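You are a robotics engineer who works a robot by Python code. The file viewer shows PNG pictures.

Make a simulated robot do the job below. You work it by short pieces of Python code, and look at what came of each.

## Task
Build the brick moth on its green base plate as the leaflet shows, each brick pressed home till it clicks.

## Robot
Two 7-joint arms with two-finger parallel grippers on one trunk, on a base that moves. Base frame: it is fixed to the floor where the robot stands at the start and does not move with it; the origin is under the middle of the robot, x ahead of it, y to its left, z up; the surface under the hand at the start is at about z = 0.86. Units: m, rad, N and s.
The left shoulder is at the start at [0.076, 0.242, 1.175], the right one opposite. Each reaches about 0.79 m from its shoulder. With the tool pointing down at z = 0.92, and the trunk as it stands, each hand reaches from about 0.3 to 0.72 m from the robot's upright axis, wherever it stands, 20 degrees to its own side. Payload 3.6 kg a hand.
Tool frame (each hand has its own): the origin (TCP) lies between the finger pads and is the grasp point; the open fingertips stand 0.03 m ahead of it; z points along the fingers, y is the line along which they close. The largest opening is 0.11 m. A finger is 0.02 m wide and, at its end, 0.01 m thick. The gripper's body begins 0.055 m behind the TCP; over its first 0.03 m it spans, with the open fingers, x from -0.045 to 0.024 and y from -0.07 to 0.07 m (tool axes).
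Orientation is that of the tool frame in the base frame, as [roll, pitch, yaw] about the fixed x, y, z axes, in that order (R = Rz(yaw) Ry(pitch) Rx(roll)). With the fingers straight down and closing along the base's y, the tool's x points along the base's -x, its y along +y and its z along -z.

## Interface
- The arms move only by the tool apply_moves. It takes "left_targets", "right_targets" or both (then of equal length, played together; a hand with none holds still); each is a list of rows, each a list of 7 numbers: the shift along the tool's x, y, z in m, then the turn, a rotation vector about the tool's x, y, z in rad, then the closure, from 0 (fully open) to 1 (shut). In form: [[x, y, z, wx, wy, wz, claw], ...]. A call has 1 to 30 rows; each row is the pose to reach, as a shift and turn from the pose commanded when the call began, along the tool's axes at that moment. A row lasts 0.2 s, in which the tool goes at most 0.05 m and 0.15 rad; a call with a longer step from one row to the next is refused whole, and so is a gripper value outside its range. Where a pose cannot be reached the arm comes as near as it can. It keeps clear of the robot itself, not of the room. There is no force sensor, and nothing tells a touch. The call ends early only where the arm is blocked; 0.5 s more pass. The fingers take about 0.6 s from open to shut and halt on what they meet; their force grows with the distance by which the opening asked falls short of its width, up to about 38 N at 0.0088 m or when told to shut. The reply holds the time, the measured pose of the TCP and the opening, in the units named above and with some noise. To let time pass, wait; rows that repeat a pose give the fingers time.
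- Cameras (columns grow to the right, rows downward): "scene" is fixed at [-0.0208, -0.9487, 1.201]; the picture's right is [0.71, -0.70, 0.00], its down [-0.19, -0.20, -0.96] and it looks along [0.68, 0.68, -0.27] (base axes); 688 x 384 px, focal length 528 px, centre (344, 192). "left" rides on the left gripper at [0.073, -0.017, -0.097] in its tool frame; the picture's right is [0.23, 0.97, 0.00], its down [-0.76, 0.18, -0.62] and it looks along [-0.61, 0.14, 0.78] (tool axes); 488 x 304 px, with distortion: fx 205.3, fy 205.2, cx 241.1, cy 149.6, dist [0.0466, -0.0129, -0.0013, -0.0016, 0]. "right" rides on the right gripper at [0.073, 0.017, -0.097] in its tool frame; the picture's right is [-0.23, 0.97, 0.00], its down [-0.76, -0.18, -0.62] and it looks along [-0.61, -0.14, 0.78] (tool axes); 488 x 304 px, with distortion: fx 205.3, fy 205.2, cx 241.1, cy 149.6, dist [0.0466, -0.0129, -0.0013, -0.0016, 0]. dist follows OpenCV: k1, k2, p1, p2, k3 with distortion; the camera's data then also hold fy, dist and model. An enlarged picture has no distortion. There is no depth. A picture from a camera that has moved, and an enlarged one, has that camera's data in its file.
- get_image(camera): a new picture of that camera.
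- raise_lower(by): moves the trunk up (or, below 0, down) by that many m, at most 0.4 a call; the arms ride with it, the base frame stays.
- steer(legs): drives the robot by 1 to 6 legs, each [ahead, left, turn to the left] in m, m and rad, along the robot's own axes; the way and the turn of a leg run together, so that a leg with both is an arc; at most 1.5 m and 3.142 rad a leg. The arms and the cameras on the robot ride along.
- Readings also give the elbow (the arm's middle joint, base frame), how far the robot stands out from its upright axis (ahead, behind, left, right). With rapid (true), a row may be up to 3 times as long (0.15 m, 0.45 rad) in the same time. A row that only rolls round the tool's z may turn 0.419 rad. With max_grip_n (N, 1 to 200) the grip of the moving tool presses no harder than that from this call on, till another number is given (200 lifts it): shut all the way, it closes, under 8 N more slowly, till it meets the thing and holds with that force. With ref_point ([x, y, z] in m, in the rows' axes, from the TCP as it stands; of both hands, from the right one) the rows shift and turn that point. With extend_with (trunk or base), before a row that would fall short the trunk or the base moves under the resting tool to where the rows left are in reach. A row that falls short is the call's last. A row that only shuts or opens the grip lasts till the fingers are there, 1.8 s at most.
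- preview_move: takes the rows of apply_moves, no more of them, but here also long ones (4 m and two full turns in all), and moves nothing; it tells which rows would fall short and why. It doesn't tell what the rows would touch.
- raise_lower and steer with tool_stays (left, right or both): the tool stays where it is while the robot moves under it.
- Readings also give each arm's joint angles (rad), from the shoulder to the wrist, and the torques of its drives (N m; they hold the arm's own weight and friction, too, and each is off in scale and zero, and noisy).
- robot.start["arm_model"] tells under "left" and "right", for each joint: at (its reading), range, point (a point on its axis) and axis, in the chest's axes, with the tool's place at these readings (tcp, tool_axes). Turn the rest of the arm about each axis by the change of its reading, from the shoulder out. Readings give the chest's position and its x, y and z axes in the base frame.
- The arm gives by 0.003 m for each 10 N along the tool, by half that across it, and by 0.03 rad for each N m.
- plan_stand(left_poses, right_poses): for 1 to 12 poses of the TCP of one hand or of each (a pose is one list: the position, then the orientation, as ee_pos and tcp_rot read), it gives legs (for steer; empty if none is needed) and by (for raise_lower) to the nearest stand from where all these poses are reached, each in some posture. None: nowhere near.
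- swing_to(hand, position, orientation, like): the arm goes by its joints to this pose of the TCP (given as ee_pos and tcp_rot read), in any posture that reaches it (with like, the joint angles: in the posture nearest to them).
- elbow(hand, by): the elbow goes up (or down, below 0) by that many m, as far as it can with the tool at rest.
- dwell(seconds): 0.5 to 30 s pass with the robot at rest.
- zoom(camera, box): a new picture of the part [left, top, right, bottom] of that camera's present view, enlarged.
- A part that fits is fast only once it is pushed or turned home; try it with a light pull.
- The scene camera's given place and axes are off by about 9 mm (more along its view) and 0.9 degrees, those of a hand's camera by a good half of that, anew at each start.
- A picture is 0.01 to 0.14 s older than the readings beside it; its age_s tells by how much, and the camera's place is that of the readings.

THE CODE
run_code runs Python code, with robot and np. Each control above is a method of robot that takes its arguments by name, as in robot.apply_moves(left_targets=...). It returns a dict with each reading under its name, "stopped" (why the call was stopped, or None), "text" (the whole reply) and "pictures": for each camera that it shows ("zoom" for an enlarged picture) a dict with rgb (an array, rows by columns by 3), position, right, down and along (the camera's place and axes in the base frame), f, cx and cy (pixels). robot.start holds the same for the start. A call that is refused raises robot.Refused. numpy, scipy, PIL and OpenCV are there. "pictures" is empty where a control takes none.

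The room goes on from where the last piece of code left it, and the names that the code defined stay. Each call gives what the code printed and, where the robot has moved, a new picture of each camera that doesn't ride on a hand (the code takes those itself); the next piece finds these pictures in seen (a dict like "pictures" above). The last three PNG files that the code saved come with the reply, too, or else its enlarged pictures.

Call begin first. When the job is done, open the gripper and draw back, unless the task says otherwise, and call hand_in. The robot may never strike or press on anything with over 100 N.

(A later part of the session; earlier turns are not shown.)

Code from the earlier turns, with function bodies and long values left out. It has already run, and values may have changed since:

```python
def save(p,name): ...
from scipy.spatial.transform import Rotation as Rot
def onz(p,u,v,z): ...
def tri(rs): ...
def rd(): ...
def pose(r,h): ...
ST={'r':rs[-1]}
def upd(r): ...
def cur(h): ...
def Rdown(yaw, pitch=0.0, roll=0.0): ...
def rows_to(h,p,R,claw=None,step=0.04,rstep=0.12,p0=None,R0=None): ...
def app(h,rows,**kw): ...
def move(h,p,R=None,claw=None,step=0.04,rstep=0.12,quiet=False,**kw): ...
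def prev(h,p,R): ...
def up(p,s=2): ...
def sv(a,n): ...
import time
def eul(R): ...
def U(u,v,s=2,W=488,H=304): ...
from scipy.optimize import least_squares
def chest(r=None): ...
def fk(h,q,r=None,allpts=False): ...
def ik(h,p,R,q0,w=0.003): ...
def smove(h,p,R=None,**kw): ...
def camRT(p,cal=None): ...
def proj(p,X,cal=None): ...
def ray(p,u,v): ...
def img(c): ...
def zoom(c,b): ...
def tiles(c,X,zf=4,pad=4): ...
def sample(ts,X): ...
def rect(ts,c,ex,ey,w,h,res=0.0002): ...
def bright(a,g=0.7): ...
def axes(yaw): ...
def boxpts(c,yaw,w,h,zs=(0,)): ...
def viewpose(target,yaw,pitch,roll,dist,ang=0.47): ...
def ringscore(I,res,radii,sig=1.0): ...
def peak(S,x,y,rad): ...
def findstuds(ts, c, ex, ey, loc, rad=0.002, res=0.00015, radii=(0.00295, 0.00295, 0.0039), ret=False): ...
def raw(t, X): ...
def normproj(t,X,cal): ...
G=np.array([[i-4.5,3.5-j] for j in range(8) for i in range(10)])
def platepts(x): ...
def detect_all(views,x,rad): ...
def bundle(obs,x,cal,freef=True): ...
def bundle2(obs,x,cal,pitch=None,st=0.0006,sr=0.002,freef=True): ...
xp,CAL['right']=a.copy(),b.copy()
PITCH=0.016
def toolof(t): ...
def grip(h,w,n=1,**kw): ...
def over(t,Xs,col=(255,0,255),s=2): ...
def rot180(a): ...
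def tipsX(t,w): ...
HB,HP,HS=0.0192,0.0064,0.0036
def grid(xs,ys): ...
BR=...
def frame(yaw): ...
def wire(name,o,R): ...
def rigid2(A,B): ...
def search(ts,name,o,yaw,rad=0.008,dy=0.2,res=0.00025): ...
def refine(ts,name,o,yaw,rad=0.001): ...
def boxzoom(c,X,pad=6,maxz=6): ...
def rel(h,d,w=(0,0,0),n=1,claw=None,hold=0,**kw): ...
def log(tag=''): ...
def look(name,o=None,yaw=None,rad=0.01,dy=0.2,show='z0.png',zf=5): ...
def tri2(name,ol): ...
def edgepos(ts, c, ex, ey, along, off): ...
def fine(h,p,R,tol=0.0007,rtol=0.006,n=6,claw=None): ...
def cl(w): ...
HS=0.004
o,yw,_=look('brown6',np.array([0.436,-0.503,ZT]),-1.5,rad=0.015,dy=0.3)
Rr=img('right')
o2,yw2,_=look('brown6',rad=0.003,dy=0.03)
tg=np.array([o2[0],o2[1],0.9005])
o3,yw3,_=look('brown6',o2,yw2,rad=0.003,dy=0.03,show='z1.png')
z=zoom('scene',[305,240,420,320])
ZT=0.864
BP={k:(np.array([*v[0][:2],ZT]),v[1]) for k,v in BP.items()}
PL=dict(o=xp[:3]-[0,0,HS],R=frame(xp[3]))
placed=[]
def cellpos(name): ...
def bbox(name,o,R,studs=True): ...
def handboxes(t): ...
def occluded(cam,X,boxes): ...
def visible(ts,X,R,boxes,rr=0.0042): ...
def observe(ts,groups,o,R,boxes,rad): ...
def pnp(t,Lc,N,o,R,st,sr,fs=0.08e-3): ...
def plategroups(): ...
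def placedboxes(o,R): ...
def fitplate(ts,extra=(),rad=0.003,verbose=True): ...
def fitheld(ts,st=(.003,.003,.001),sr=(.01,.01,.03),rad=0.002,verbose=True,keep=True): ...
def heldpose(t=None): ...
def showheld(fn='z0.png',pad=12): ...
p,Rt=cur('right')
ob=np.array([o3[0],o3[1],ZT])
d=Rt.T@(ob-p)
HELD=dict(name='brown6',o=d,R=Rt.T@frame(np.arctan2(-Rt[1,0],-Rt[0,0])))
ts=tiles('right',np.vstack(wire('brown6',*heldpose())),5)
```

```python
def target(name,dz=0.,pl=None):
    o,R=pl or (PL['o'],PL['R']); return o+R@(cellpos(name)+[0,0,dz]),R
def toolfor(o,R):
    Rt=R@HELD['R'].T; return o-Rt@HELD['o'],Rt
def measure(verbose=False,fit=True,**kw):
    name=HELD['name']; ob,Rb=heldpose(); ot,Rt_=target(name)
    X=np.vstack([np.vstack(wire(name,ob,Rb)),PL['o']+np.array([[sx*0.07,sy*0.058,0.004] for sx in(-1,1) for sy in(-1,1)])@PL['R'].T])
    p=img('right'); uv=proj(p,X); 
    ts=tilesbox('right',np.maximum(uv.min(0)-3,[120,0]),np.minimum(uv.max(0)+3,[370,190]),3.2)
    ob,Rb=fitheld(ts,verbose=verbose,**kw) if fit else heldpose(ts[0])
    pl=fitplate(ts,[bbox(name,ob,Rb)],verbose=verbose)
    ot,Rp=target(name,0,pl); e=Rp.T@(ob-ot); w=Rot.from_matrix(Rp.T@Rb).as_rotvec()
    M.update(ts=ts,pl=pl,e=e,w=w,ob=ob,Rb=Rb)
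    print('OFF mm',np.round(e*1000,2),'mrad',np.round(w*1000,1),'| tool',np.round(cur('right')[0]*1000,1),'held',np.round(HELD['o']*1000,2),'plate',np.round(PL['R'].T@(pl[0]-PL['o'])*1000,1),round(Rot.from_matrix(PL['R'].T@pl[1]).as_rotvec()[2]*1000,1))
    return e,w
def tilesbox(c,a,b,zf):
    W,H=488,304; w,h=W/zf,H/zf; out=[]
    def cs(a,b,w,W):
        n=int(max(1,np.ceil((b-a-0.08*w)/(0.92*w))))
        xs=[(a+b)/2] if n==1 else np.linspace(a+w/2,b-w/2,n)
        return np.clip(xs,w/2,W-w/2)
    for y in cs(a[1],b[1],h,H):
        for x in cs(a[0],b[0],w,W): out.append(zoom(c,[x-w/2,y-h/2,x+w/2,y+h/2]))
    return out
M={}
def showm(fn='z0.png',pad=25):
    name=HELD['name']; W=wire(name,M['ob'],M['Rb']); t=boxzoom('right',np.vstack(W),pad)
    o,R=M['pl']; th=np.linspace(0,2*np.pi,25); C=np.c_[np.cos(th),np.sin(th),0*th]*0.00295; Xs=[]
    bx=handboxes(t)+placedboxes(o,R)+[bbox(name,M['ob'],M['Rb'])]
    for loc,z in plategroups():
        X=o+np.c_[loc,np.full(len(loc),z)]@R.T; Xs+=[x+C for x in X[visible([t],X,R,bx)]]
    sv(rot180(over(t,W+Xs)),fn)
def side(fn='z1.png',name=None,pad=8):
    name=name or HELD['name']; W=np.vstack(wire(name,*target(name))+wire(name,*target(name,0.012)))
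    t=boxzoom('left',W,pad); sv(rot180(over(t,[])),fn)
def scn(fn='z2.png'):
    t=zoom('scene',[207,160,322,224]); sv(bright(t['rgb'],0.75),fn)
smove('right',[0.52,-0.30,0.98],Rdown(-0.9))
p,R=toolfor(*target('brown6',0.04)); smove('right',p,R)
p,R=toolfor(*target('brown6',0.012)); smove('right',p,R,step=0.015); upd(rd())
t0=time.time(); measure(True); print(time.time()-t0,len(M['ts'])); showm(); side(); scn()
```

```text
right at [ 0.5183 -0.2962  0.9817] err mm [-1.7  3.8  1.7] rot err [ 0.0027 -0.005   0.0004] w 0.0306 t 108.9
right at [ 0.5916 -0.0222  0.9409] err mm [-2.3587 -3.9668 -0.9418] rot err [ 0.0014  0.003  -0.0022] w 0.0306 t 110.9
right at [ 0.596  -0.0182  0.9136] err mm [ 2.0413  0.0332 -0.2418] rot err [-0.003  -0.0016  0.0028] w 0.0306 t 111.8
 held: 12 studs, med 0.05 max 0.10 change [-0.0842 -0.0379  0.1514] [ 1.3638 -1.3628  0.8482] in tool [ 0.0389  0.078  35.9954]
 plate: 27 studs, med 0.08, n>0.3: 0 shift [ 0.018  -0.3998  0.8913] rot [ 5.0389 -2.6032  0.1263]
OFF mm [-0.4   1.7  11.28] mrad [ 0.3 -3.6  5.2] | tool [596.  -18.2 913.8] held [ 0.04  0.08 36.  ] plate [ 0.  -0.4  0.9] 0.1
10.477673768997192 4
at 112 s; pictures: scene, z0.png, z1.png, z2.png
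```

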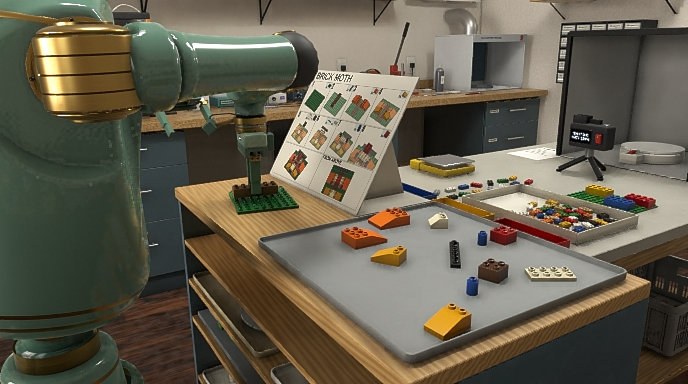

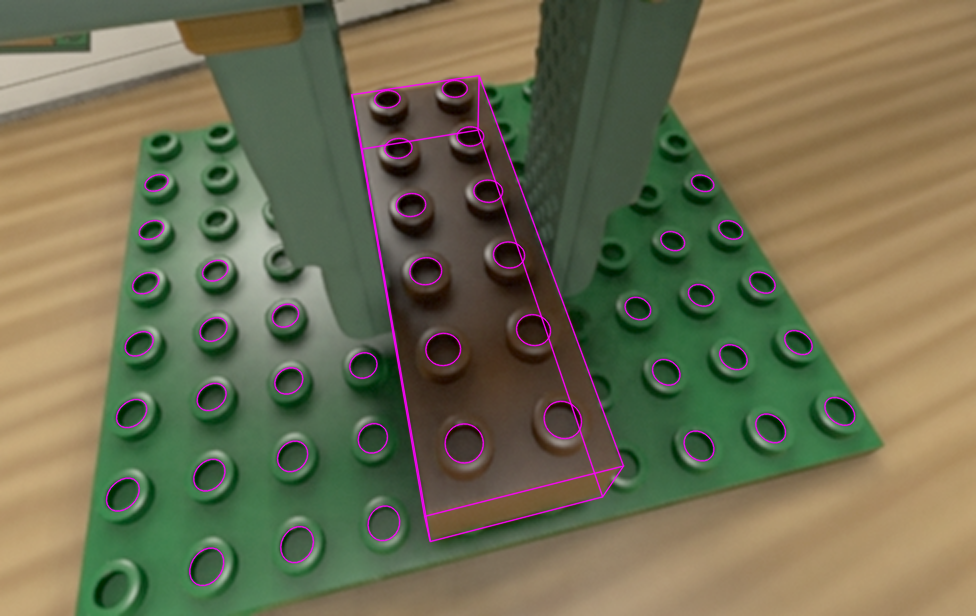

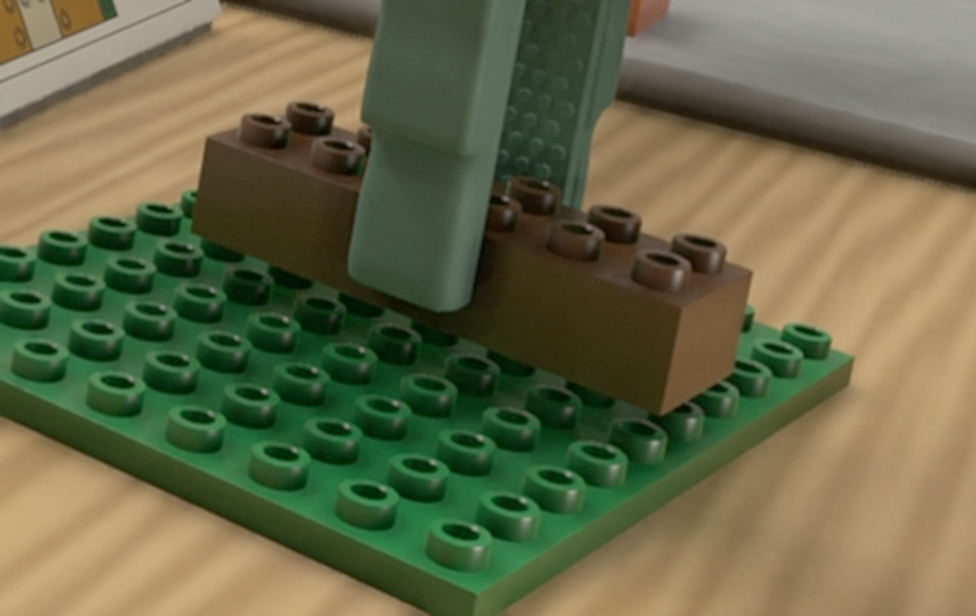

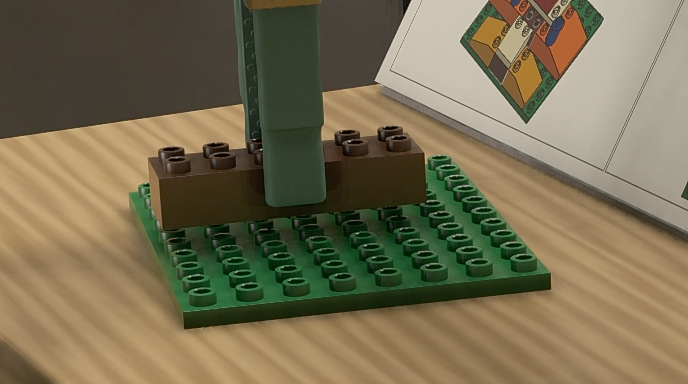

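```python
def setgoal():
    # the tool pose, in readings, at which the held brick would be seated
    p,Rt=toolof(M['ts'][0]); ot,Rp=target(HELD['name'],0,M['pl'])
    pc_,Rc_=cur('right')
    pg,Rg=toolfor(ot,Rp); M['goal']=(pg+(pc_-p),Rg@Rt.T@Rc_)
def goalerr():
    pg,Rg=M['goal']; p,R=cur('right'); ob=p+R@HELD['o']; og=pg+Rg@HELD['o']
    return PL['R'].T@(ob-og),PL['R'].T@Rot.from_matrix(R@Rg.T).as_rotvec()
def servo(dz,tol=0.00035,ztol=0.0007,rtol=0.005,n=12,gain=0.6,verbose=True):
    for i in range(n):
        e,w=goalerr(); e=e-[0,0,dz]
        if np.abs(e[:2]).max()<tol and abs(e[2])<ztol and np.abs(w[2])<rtol and np.abs(w[:2]).max()<2*rtol: break
        g=np.where(np.abs(e)>0.0025,1.0,gain)
        rel('right',-PL['R']@(e*g),-PL['R']@w*gain,n=int(1+np.linalg.norm(e)/0.008),hold=1)
        if verbose: e,w=goalerr(); print('  ',np.round(e*1000,2),np.round(w*1000,1))
    e,w=goalerr(); print('servo',i,np.round(e*1000,2),np.round(w*1000,1))
setgoal(); servo(0.006); measure(); setgoal()
```

```text
[-0.43  0.62  5.59] [ 0.3 -5.6  5.2]
   [0.   0.6  6.79] [ 5.4  3.4 -2.8]
   [-0.78  0.31  6.69] [-4.7 -3.6 -2.8]
   [-0.78  0.08  6.59] [-4.7 -3.6 -2.8]
   [1.63 0.74 5.49] [-0.7  5.6  6.2]
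   [-0.95  0.11  5.19] [7.3 3.4 1.2]
   [ 1.05 -0.36  4.89] [-4.7 -2.6 -0.8]
   [0.67 0.67 5.89] [-4.7 -2.6 -2.8]
   [-0.16  0.19  7.59] [ 6.3  1.3 -2.8]
   [-0.57 -0.74  6.69] [ 6.4  3.3 -2.8]
   [-0.53 -1.53  5.39] [-4.7 -1.6  9.2]
   [-0.57  0.63  6.29] [-1.7  3.4  0.2]
servo 11 [-0.57  0.63  6.29] [-1.7  3.4  0.2]
OFF mm [-0.62  0.22  5.83] mrad [-5.1  2.3 -0.4] | tool [595.1 -17.9 908.8] held [ 0.09  0.1  35.95] plate [ 0.9 -1.7  0.4] -3.0
at 120 s; pictures: scene, 366_zoom.png, 367_zoom.png, 368_zoom.png
```

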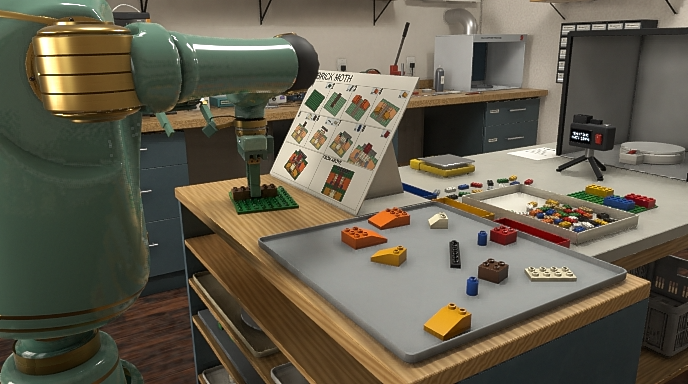

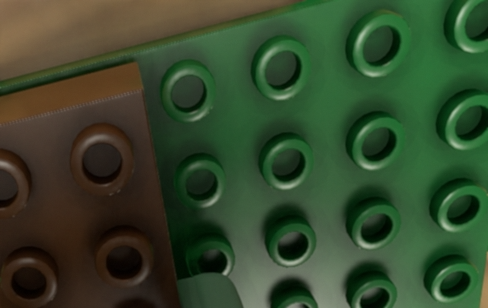

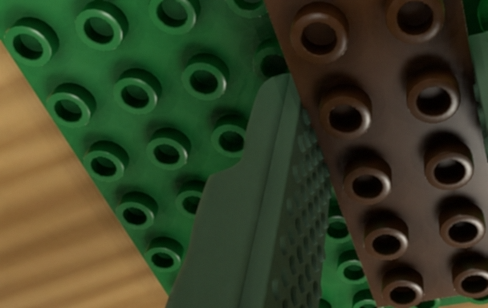

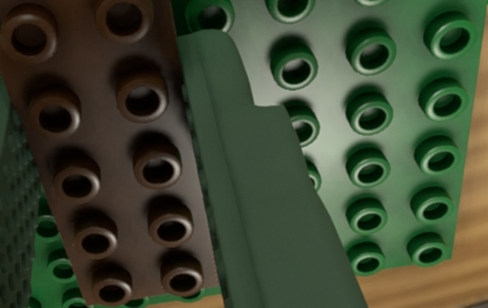

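```python
def tq(): return np.array(ST['r']['right_joint torques'])
def step(d,w=(0,0,0),n=1,**kw):
    rel('right',PL['R']@np.array(d)/1000,PL['R']@np.array(w)/1000,n=n,hold=1); print('step',d,'tq',tq(),end=' ')
    return measure(**kw)
step([0.4,-0.1,-2.0]); step([0,0,-2.0]); showm(); side(); scn()
```

```text
step [0.4, -0.1, -2.0] tq [13.19  1.24  6.11 -0.05 -0.21  0.02  0.13] OFF mm [-0.58 -0.14  4.45] mrad [-5.2  4.9 -2.4] | tool [593.5 -18.1 906.4] held [ 0.08  0.07 35.97] plate [ 0.6 -0.2 -0.8] -0.5
step [0, 0, -2.0] tq [12.41  0.67  5.64 -0.63 -0.18  0.1   0.08] OFF mm [-0.14 -0.2   3.97] mrad [-5.3  4.1  0.8] | tool [593.6 -18.  906.2] held [ 0.11  0.06 35.93] plate [ 0.1 -0.1 -0.3] -4.0
at 121 s; pictures: scene, z0.png, z1.png, z2.png
```

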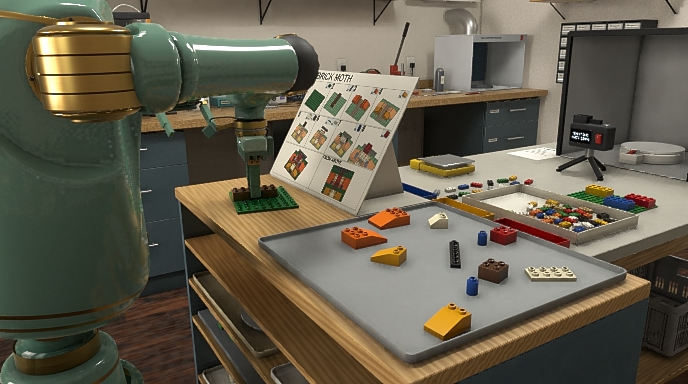

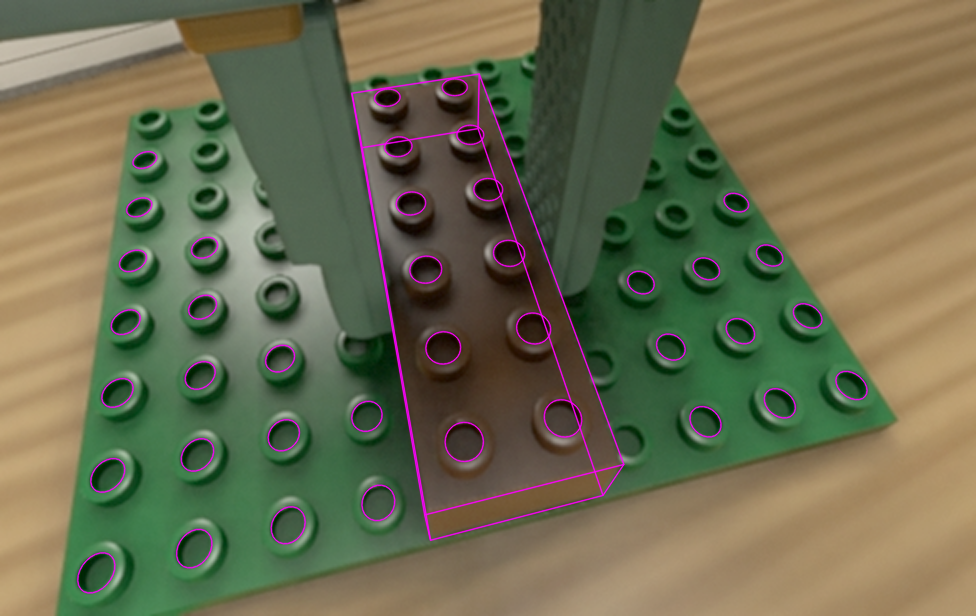

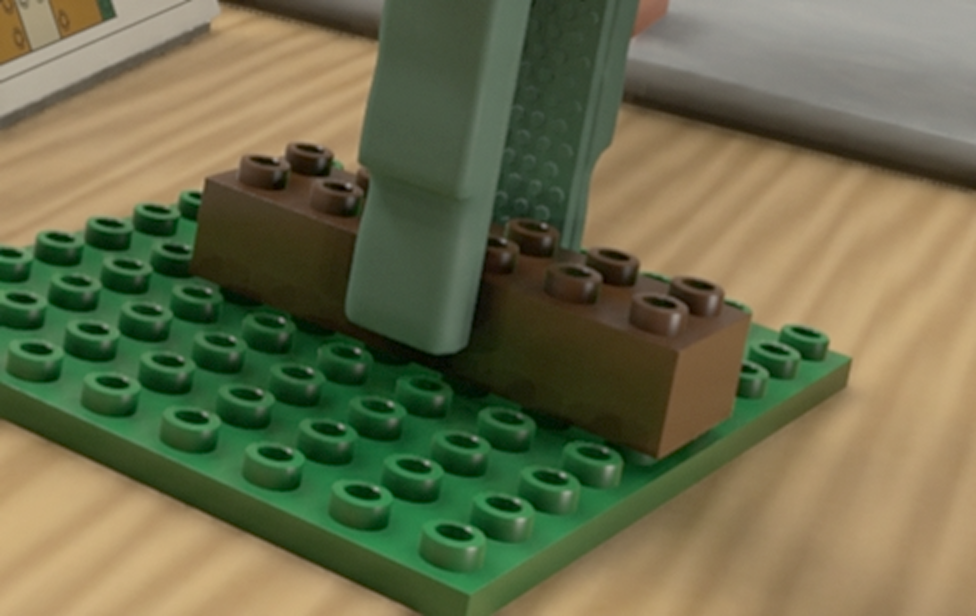

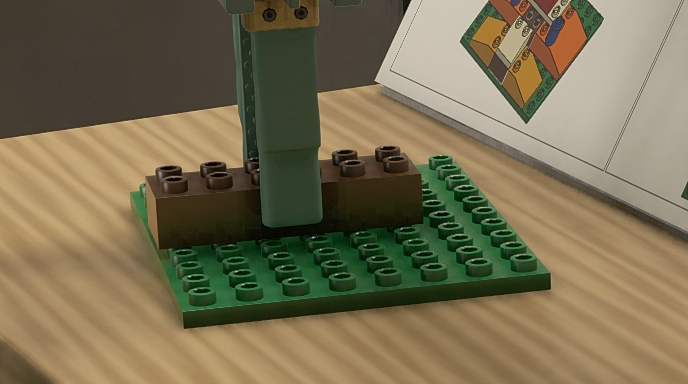

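```python
def avgtq(n=3):
    T=[tq()]
    for i in range(n-1): upd(rd()); T.append(tq())
    return np.mean(T,0)
def force(t0):
    p,R,pts,axs=fk('right',ST['r']['right_joint angles'],allpts=True); p=p+R[:,2]*0.03
    J=np.array([np.cross(a,p-c) for a,c in zip(axs,pts)]); sg=np.array([.5,.5,.35,.35,.1,.1,.1])
    return PL['R'].T@np.linalg.lstsq(J/sg[:,None],(tq()-t0)/sg,rcond=None)[0]
T0=np.array([13.19,1.24,6.11,-0.05,-0.21,0.02,0.13])
for i in range(4):
    e,w=step([0,0,-2.0]); print('   F',np.round(force(T0),1))
    if e[2]<0.0005 or np.abs(e[:2]).max()>0.001: break
showm(); side(); scn()
```

```text
step [0, 0, -2.0] tq [11.67  0.37  4.38 -0.31 -0.24  0.12  0.12] OFF mm [-0.16 -0.23  3.85] mrad [-5.   5.3  0.8] | tool [593.6 -18.  906.1] held [ 0.12  0.09 35.93] plate [ 0.1 -0.1 -0.3] -4.0
   F [-0.9  0.1 -5.9]
step [0, 0, -2.0] tq [ 9.34  0.39  2.63  0.12 -0.02  0.01  0.08] OFF mm [-0.16 -0.22  3.72] mrad [-3.7  8.4  0.8] | tool [593.5 -18.1 906. ] held [ 0.11  0.09 35.95] plate [0.3 0.5 0.4] -4.3
   F [  0.4  -0.7 -11.4]
step [0, 0, -2.0] tq [ 7.98  1.53  1.23  0.07 -0.28 -0.07  0.09] OFF mm [-0.16 -0.25  3.65] mrad [-5.2  9.6  1. ] | tool [593.5 -18.1 905.9] held [ 0.13  0.09 35.92] plate [0.3 0.6 0.5] -4.4
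   F [  0.2   0.5 -16.1]
step [0, 0, -2.0] tq [ 7.62  0.95  0.17 -0.48 -0.56  0.09  0.14] OFF mm [-0.18 -0.23  3.55] mrad [-5.8  8.6  1. ] | tool [594.2 -18.6 905.4] held [ 0.13  0.1  35.93] plate [0.3 0.5 0.4] -4.4
   F [ -1.6   1.5 -20. ]
at 123 s; pictures: scene, z0.png, z1.png, z2.png
```

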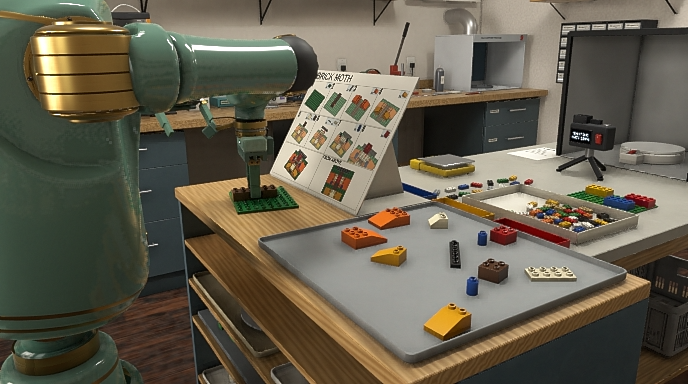

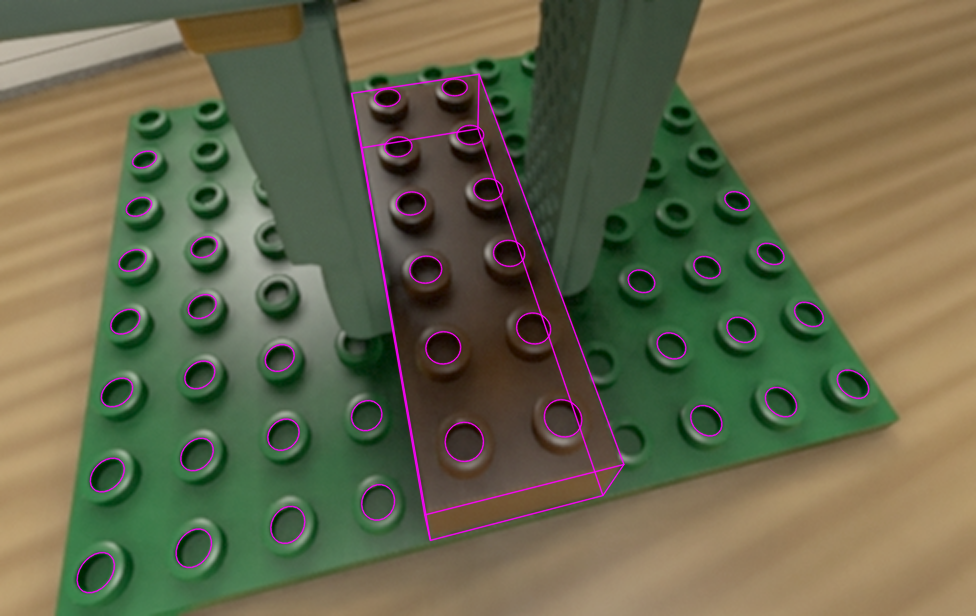

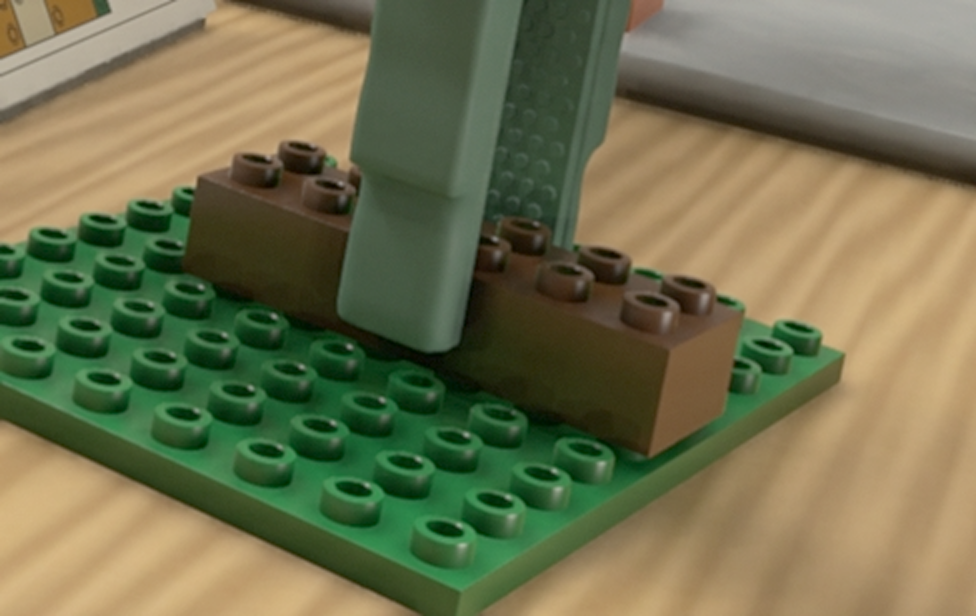

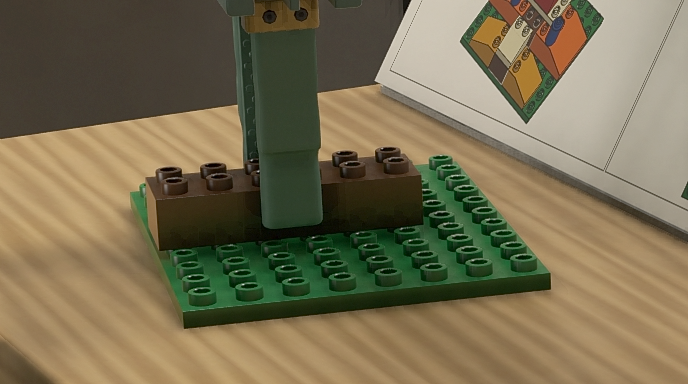

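```python
for i in range(4):
    e,w=step([0,0,-2.0]); F=force(T0); print('   F',np.round(F,1))
    if e[2]<0.0005 or np.abs(e[:2]).max()>0.001 or F[2]<-45: break
showm(); side(); scn()
```

```text
step [0, 0, -2.0] tq [ 5.13  1.22 -1.64 -0.07 -0.37  0.01  0.14] OFF mm [-0.18 -0.23  3.49] mrad [-5.   7.8  0.7] | tool [594.1 -18.6 905.2] held [ 0.13  0.09 35.92] plate [0.2 0.5 0.4] -4.3
   F [ -0.6   0.8 -25.9]
step [0, 0, -2.0] tq [ 4.94  1.32 -1.68 -0.21 -0.63  0.28  0.14] OFF mm [-0.17 -0.2   3.33] mrad [-4.4  9.   1.1] | tool [594.2 -18.5 905.2] held [ 0.09  0.08 35.95] plate [0.3 0.5 0.5] -4.5
   F [ -2.8   1.6 -27.7]
step [0, 0, -2.0] tq [ 1.23  0.25 -4.03  0.56 -0.13  0.37  0.12] OFF mm [-0.16 -0.24  3.12] mrad [-0.9  9.6  0.5] | tool [594.1 -18.5 904.9] held [ 0.14  0.07 35.89] plate [-0.5 -0.2  0.9] -3.8
   F [ -2.   -0.5 -36.3]
step [0, 0, -2.0] tq [ 3.81  0.74 -2.42 -1.06 -0.53  0.14  0.09] OFF mm [-0.17 -0.22  1.23] mrad [-2.6  6.2  0.8] | tool [593.2 -18.5 902. ] held [ 0.12  0.09 35.94] plate [-0.8 -0.3 -0.6] -2.7
   F [ -2.2   1.6 -30.1]
at 125 s; pictures: scene, z0.png, z1.png, z2.png
```

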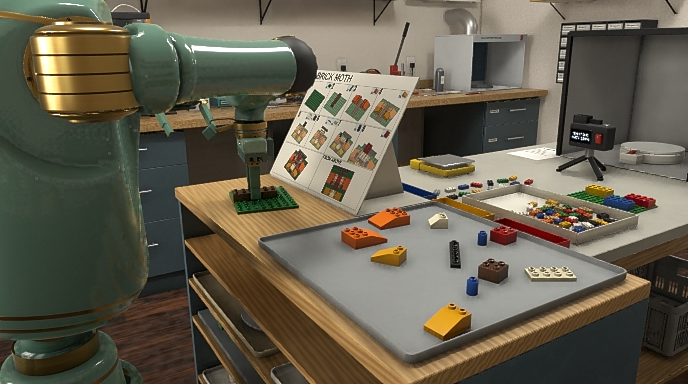

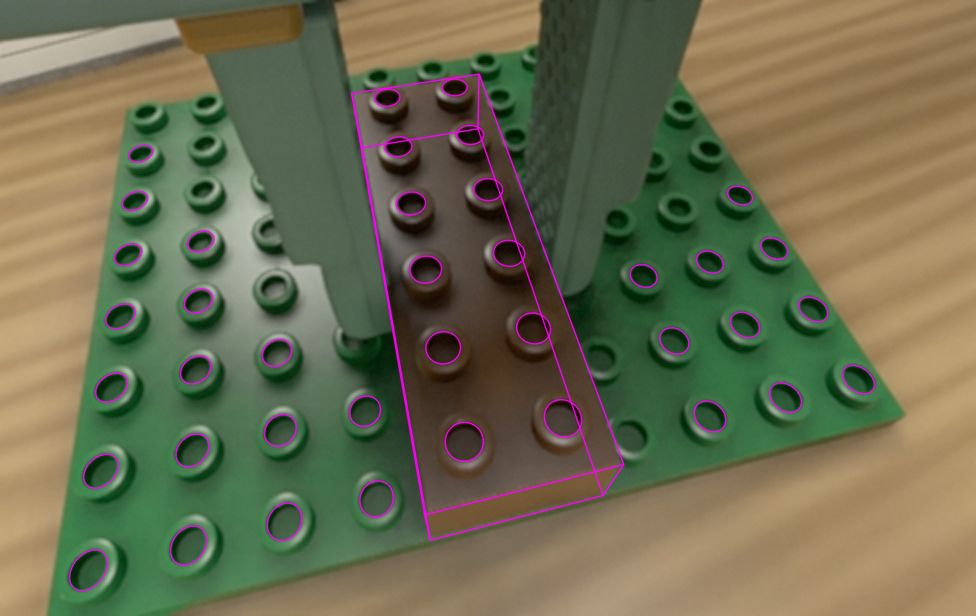

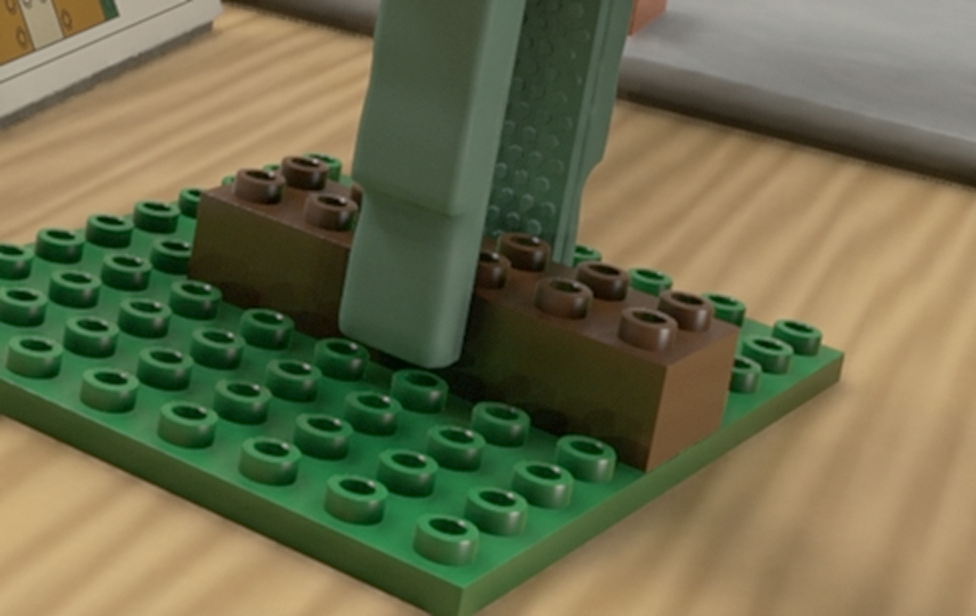

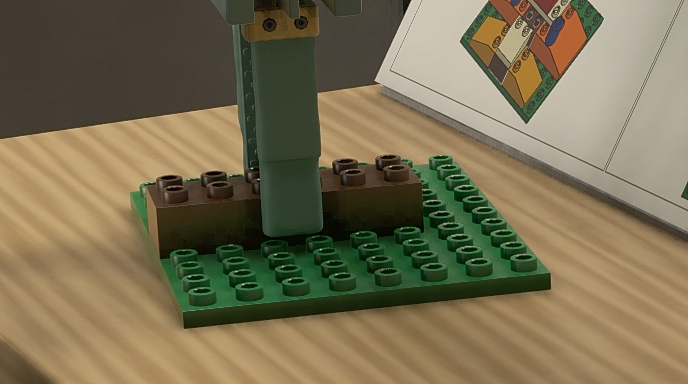

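```python
for i in range(4):
    e,w=step([0,0,-1.5]); F=force(T0); print('   F',np.round(F,1))
    if np.abs(e[:2]).max()>0.001 or F[2]<-44: break
showm(); side(); scn()
```

```text
step [0, 0, -1.5] tq [ 2.02  1.36 -3.71 -0.22 -0.36  0.13  0.09] OFF mm [-0.19 -0.21  0.41] mrad [-3.7  2.4  0.9] | tool [593.2 -18.5 902. ] held [ 0.12  0.06 35.87] plate [-0.7 -0.3  0.3] -2.6
   F [ -1.2   0.8 -34.4]
step [0, 0, -1.5] tq [ 0.52  0.   -5.19  0.86 -0.26  0.35  0.13] OFF mm [-0.21 -0.25  0.42] mrad [-4.1  3.4  1. ] | tool [593.2 -18.5 902. ] held [ 0.15  0.08 35.84] plate [-0.7 -0.3  0.2] -2.7
   F [ -2.   -0.2 -39.8]
step [0, 0, -1.5] tq [ 0.07  1.15 -5.94  0.53 -0.5   0.28  0.19] OFF mm [-0.16 -0.23  0.43] mrad [-3.9  1.2  0.8] | tool [593.2 -18.5 902. ] held [ 0.13  0.01 35.81] plate [-0.7 -0.2  0.2] -2.8
   F [ -2.2   1.  -42.1]
step [0, 0, -1.5] tq [-1.43  0.93 -6.96  0.77 -0.45  0.26  0.13] OFF mm [-0.2 -0.2  0.4] mrad [-3.6  2.8  1.1] | tool [593.1 -18.5 901.9] held [ 0.1   0.04 35.8 ] plate [-0.2 -0.1  0.8] -3.3
   F [ -2.1   0.8 -45.8]
at 127 s; pictures: scene, z0.png, z1.png, z2.png
```

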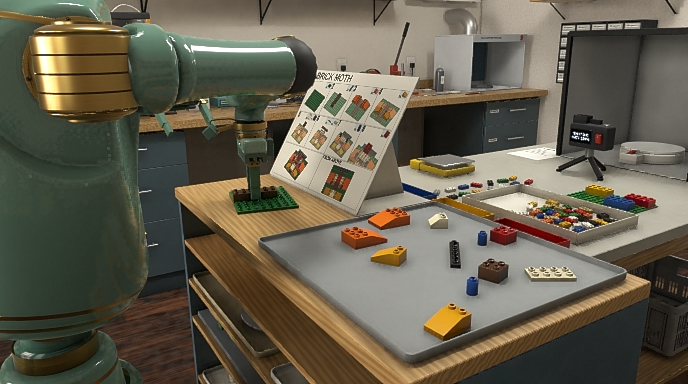

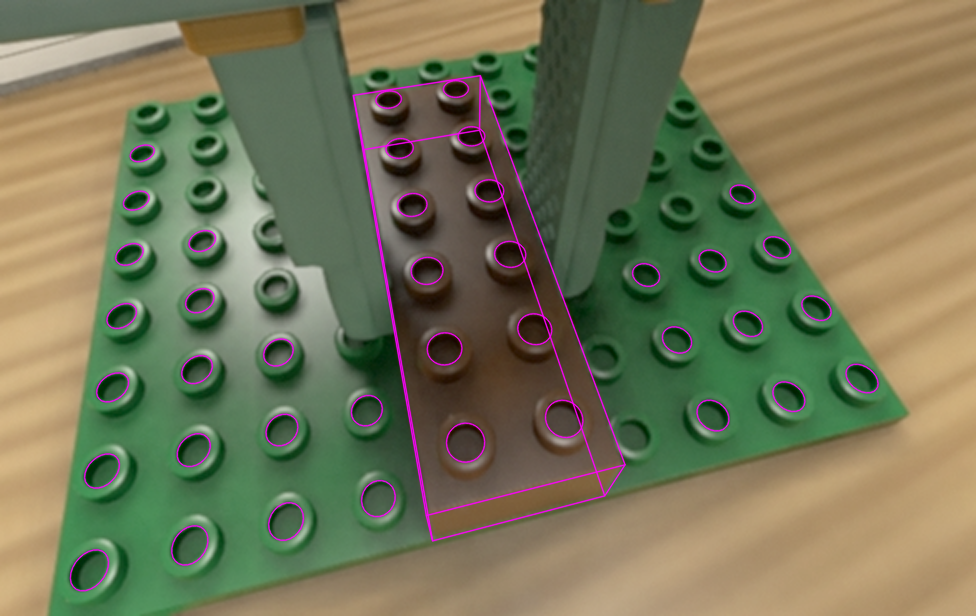

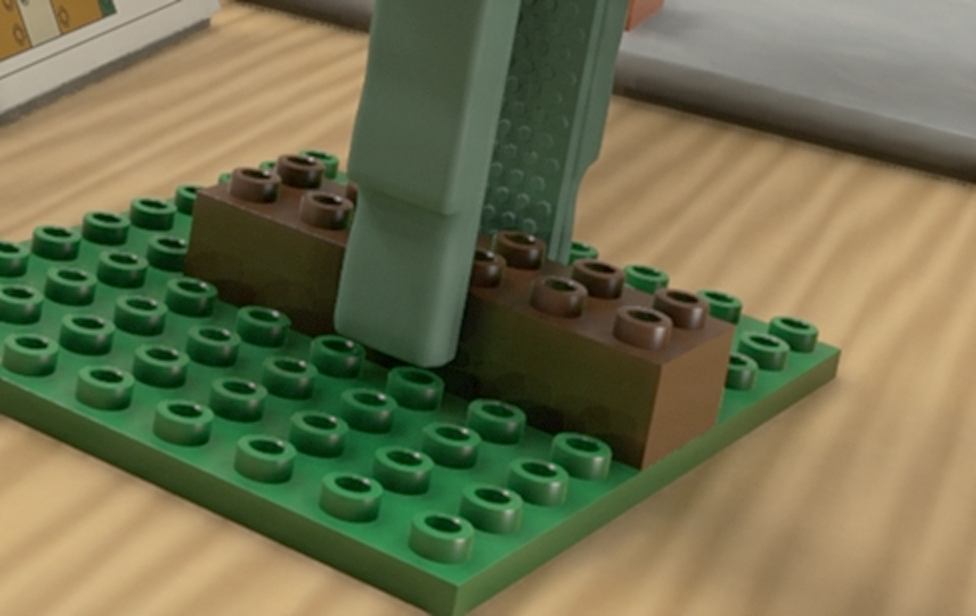

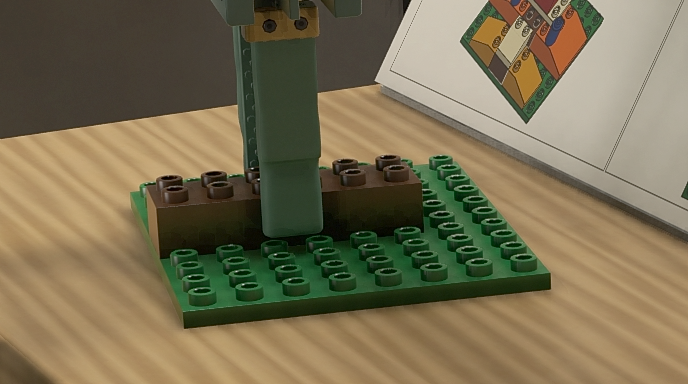

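```python
e,w=step([0,0,16],n=4); print('   F',np.round(force(T0),1))
for i in range(4):
    e,w=step([0,0,2.0]); F=force(T0); print('   F',np.round(F,1))
    if e[2]>0.0015 or F[2]>7 or (M['pl'][0]-PL['o'])[2]>0.0018: break
showm(); side(); scn()
```

```text
step [0, 0, 16] tq [10.41  1.04  3.7   0.03 -0.34  0.08  0.03] OFF mm [-0.18 -0.18  0.41] mrad [-3.7  1.8  1.1] | tool [593.2 -18.5 901.9] held [ 0.08  0.01 35.8 ] plate [-0.3 -0.   0.8] -3.2
   F [-0.8  0.4 -8.8]
step [0, 0, 2.0] tq [11.63  0.91  4.82 -0.34  0.08 -0.27  0.05] OFF mm [-0.15 -0.21  0.45] mrad [-3.8  0.8  0.7] | tool [592.9 -18.9 902. ] held [ 0.12 -0.02 35.76] plate [ 0.2 -0.1  0.7] -3.0
   F [ 2.2 -0.7 -3. ]
step [0, 0, 2.0] tq [12.39  0.21  6.19  0.06 -0.01  0.12  0.01] OFF mm [-0.16 -0.18  0.41] mrad [-2.5  0.5  0.9] | tool [593.5 -18.  901.8] held [ 0.08 -0.02 35.79] plate [ 0.6  0.  -0.7] -4.2
   F [-0.2 -1.  -0.8]
step [0, 0, 2.0] tq [13.95  0.19  6.41 -0.45  0.1  -0.03  0.12] OFF mm [-0.13 -0.17  0.4 ] mrad [-3.1  0.2  0.8] | tool [593.3 -18.2 902.3] held [ 0.06 -0.05 35.83] plate [ 0.2 -0.9  1. ] -3.5
   F [ 0.9 -1.   2.3]
step [0, 0, 2.0] tq [14.46  0.62  6.92 -0.43 -0.09  0.05  0.05] OFF mm [-0.13 -0.2   0.41] mrad [-3.3  0.4  0.8] | tool [595.3 -17.9 904.5] held [ 0.1  -0.04 35.79] plate [ 0.6 -0.3  3.9] -4.8
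   F [ 0.  -0.4  3.3]
at 131 s; pictures: scene, z0.png, z1.png, z2.png
```

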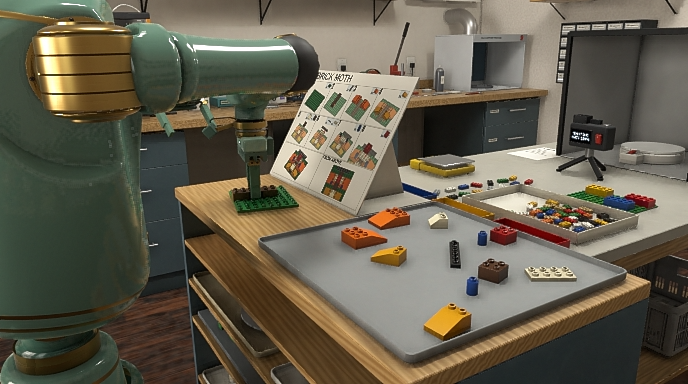

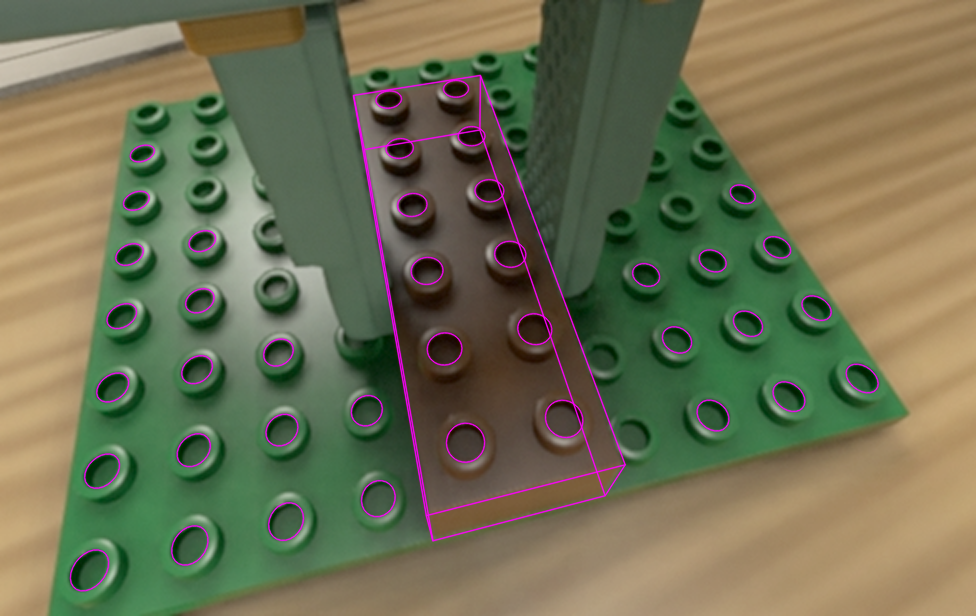

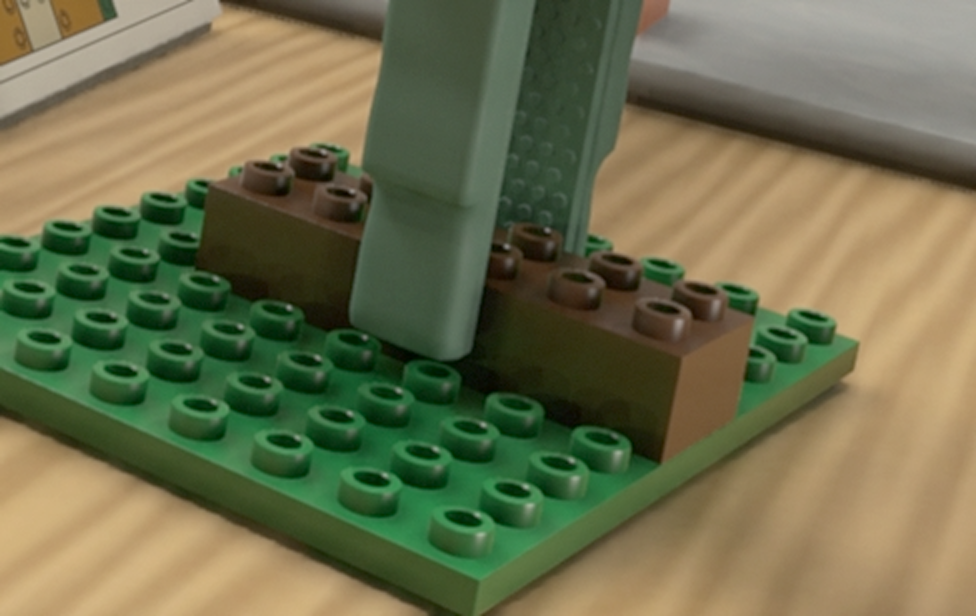

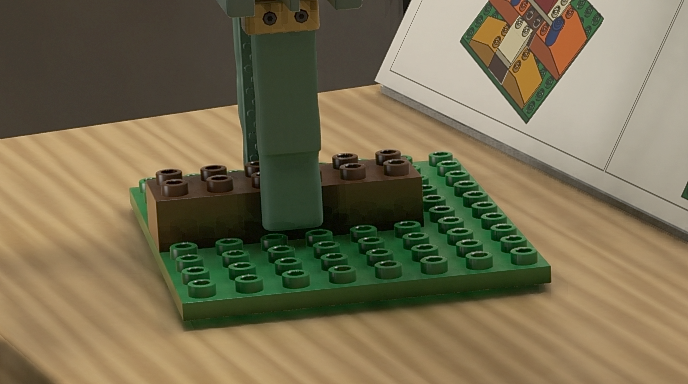

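```python
e,w=step([0,0,-4.5],n=2); print('   F',np.round(force(T0),1))
grip('right',0.042); rel('right',[0,0,0.04],n=3); grip('right',0.10)
def check(names,yaw=None,upd_=True,dist=0.22):
    if yaw is not None:
        p,R=viewpose(PL['o']+[0,0,0.015],yaw,0,0,dist); smove('right',p,R,quiet=True); upd(rd())
    ts=tiles('right',PL['o']+np.array([[sx*0.08,sy*0.064,z] for sx in(-1,1) for sy in(-1,1) for z in(0,0.03)])@PL['R'].T,5)
    o,R=PL['o'],PL['R']; hb=handboxes(ts[0]); alln=placed+[n for n in names if n not in placed]
    for rd_ in (0.004,0.0008):
        bx=hb+[bbox(n,o+R@cellpos(n),R) for n in alln]
        Lc,N,Q=observe(ts,[(G*PITCH,HS)],o,R,bx,rd_); o,R,e=pnp(ts[0],Lc,N,o,R,np.array([.01,.01,.003]),np.array([.01,.01,.05]))
    print('plate: %d studs med %.2f'%(len(e),np.median(e)),'shift',PL['R'].T@(o-PL['o'])*1000,Rot.from_matrix(PL['R'].T@R).as_rotvec()*1000)
    W=[]
    for n in names:
        b=BR[n]; ot=o+R@cellpos(n); Lc,N,Q=observe(ts,[(b['st'],b['h']+HS)],ot,R,bx,0.003)
        if len(Lc)==0: print(n,'hidden'); continue
        s=least_squares(lambda z:((normproj(ts[0],ot+(Lc+[0,0,z[0]/1000])@R.T,None)-N)*200).ravel(),[0.],loss='soft_l1',f_scale=0.1)
        print(' ',n,len(Lc),'studs; height above seat %.2f mm; resid %.2f'%(s.x[0],np.abs(s.fun).max()))
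    if upd_:
        yw=np.arctan2(R[1,1],R[0,1]); PL.update(o=np.array([o[0],o[1],PL['o'][2]]),R=frame(yw))
    return ts,o,R
placed.append('brown6'); HELD={}
check(['brown6'],-0.44); ts,o,R=check(['brown6'],1.13)
sv(bright(rect(ts,o+[0,0,HB],R[:,0],R[:,1],0.19,0.16)),'z0.png'); scn()
```

```text
step [0, 0, -4.5] tq [12.73  0.14  5.35 -0.13  0.   -0.02  0.18] OFF mm [-0.15 -0.22  0.45] mrad [-4.   0.6  0.6] | tool [593.4 -18.1 902.9] held [ 0.13 -0.03 35.77] plate [-0.2  0.   1.2] -4.9
   F [ 0.6 -0.8 -1.6]
width 0.0423
width 0.0997
plate: 63 studs med 0.07 shift [-1.6987  0.0109 -0.5061] [ 1.8496 -0.3707 -3.9095]
  brown6 12 studs; height above seat 0.29 mm; resid 0.14
right at [ 0.5982 -0.0449  0.9814] err mm [0.9533 2.37   2.1839] rot err [0.0047 0.0029 0.0016] w 0.0997 t 138.8
plate: 56 studs med 0.04 shift [ 2.3373  0.8571 -0.3203] [0.463  0.0228 0.8928]
  brown6 12 studs; height above seat 0.25 mm; resid 0.07
at 139 s; pictures: scene, z0.png, z2.png
```

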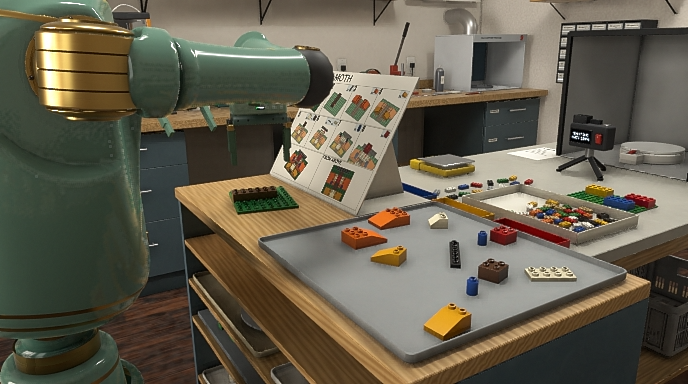

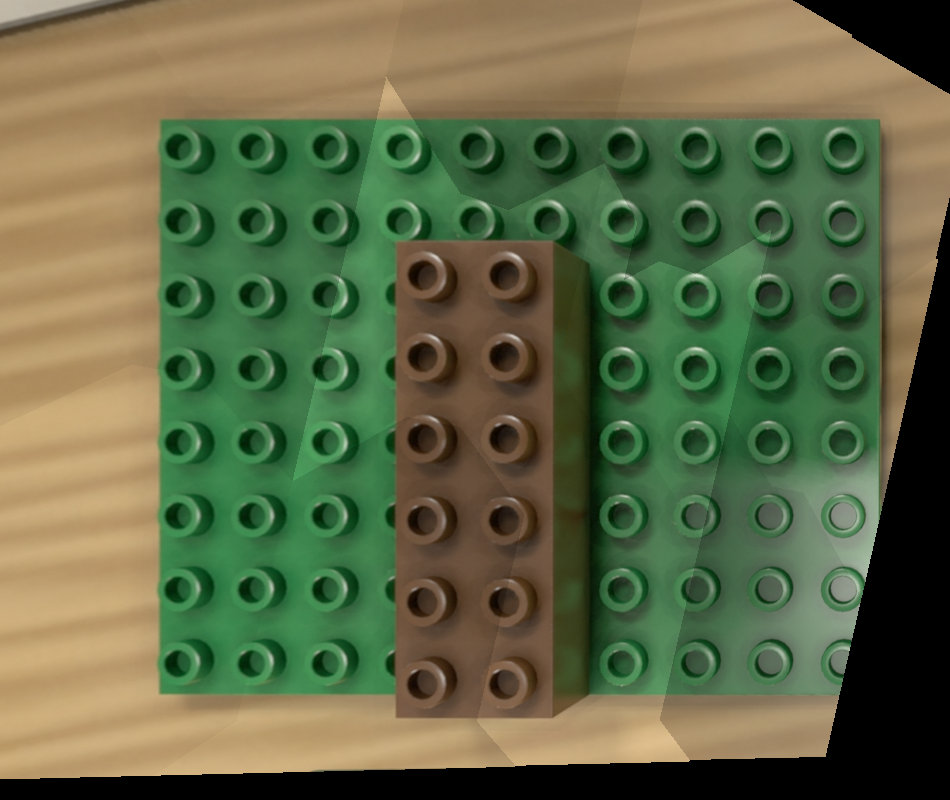

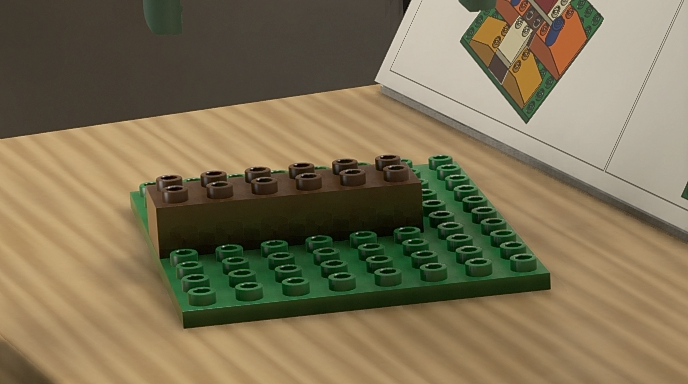

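```python
def wrapy(y,lo=-1.6): return (y-lo)%(2*np.pi)+lo
def gwidth(name,k): return BR[name]['n'][0 if k%2==0 else 1]*PITCH
def above(name,k,margin=0.014,z=0.955,rad=0.012,dy=0.25,back=0.01):
    o,yw=BP[name]; ty=wrapy(yw+k*np.pi/2); f=np.array([np.cos(ty),np.sin(ty),0])
    p=cur('right')[0]
    if p[2]<0.96: rel('right',[0,0,0.975-p[2]],n=3)
    smove('right',np.array([o[0],o[1],max(z,0.975)])-back*f,Rdown(ty),claw=cl(gwidth(name,k)+0.03),quiet=True)
    smove('right',np.array([o[0],o[1],z])-back*f,Rdown(ty),quiet=True); upd(rd())
    o,yw,_=look(name,rad=rad,dy=dy); BP[name]=(o,yw)
def lower(name,k,tip=0.0062,off=(0,0),margin=0.013):
    o,yw=BP[name]; ty=wrapy(yw+k*np.pi/2); R=Rdown(ty); g=frame(yw)@np.array([*off,0])
    smove('right',o+g+[0,0,0.068],R,claw=cl(gwidth(name,k)+margin),quiet=True); upd(rd())
    o2,yw2,_=look(name,rad=0.003,dy=0.04,show=None)
    assert np.linalg.norm(o2-o)<0.0035,'moved'
    if len(BR[name]['st'])>2: yw=yw2
    BP[name]=(o2,yw); R=Rdown(wrapy(yw+k*np.pi/2)); tg=o2+g+[0,0,0.03+tip]
    smove('right',tg+[0,0,0.016],R,step=0.015,quiet=True); fine('right',tg+[0,0,0.016],R,tol=0.0012,rtol=0.012,n=3)
    smove('right',tg+[0,0,0.001],R,step=0.008,quiet=True); fine('right',tg,R,tol=0.0008,rtol=0.009,n=6)
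    o3,yw3,_=look(name,o2,yw,rad=0.003,dy=0.03,show='z0.png'); BP[name]=(o3,yw3)
    p,Rt=cur('right'); print('brick in tool',Rt.T@(o3-p)*1000)
def take(name,k,lift=0.06,**kw):
    global HELD
    o,yw=BP[name]; p,Rt=cur('right'); d=Rt.T@(o-p); d[1]=0
    grip('right',0.0,**kw); upd(rd())
    ty=np.arctan2(-Rt[1,0],-Rt[0,0]); HELD=dict(name=name,k=k,o=d,R=Rt.T@frame(ty-k*np.pi/2))
    rel('right',[0,0,lift],n=4); upd(rd()); print('width',ST['r']['right_gripper_width'])
    ts=tiles('right',np.vstack(wire(name,*heldpose())),6); fitheld(ts,st=(.003,.0005,.001),sr=(.008,.008,.008),rad=0.003); showheld('z1.png')
smove('right',[0.56,-0.2,1.0],Rdown(0.4),quiet=True)
above('or1',1)
```

```text
or1 6 studs, resid mm 0.12 scale 1.0074 q 0.48
or1 [ 579.05   -364.4719  864.    ] -1.8114989827702603
at 144 s; pictures: scene, z0.png
```

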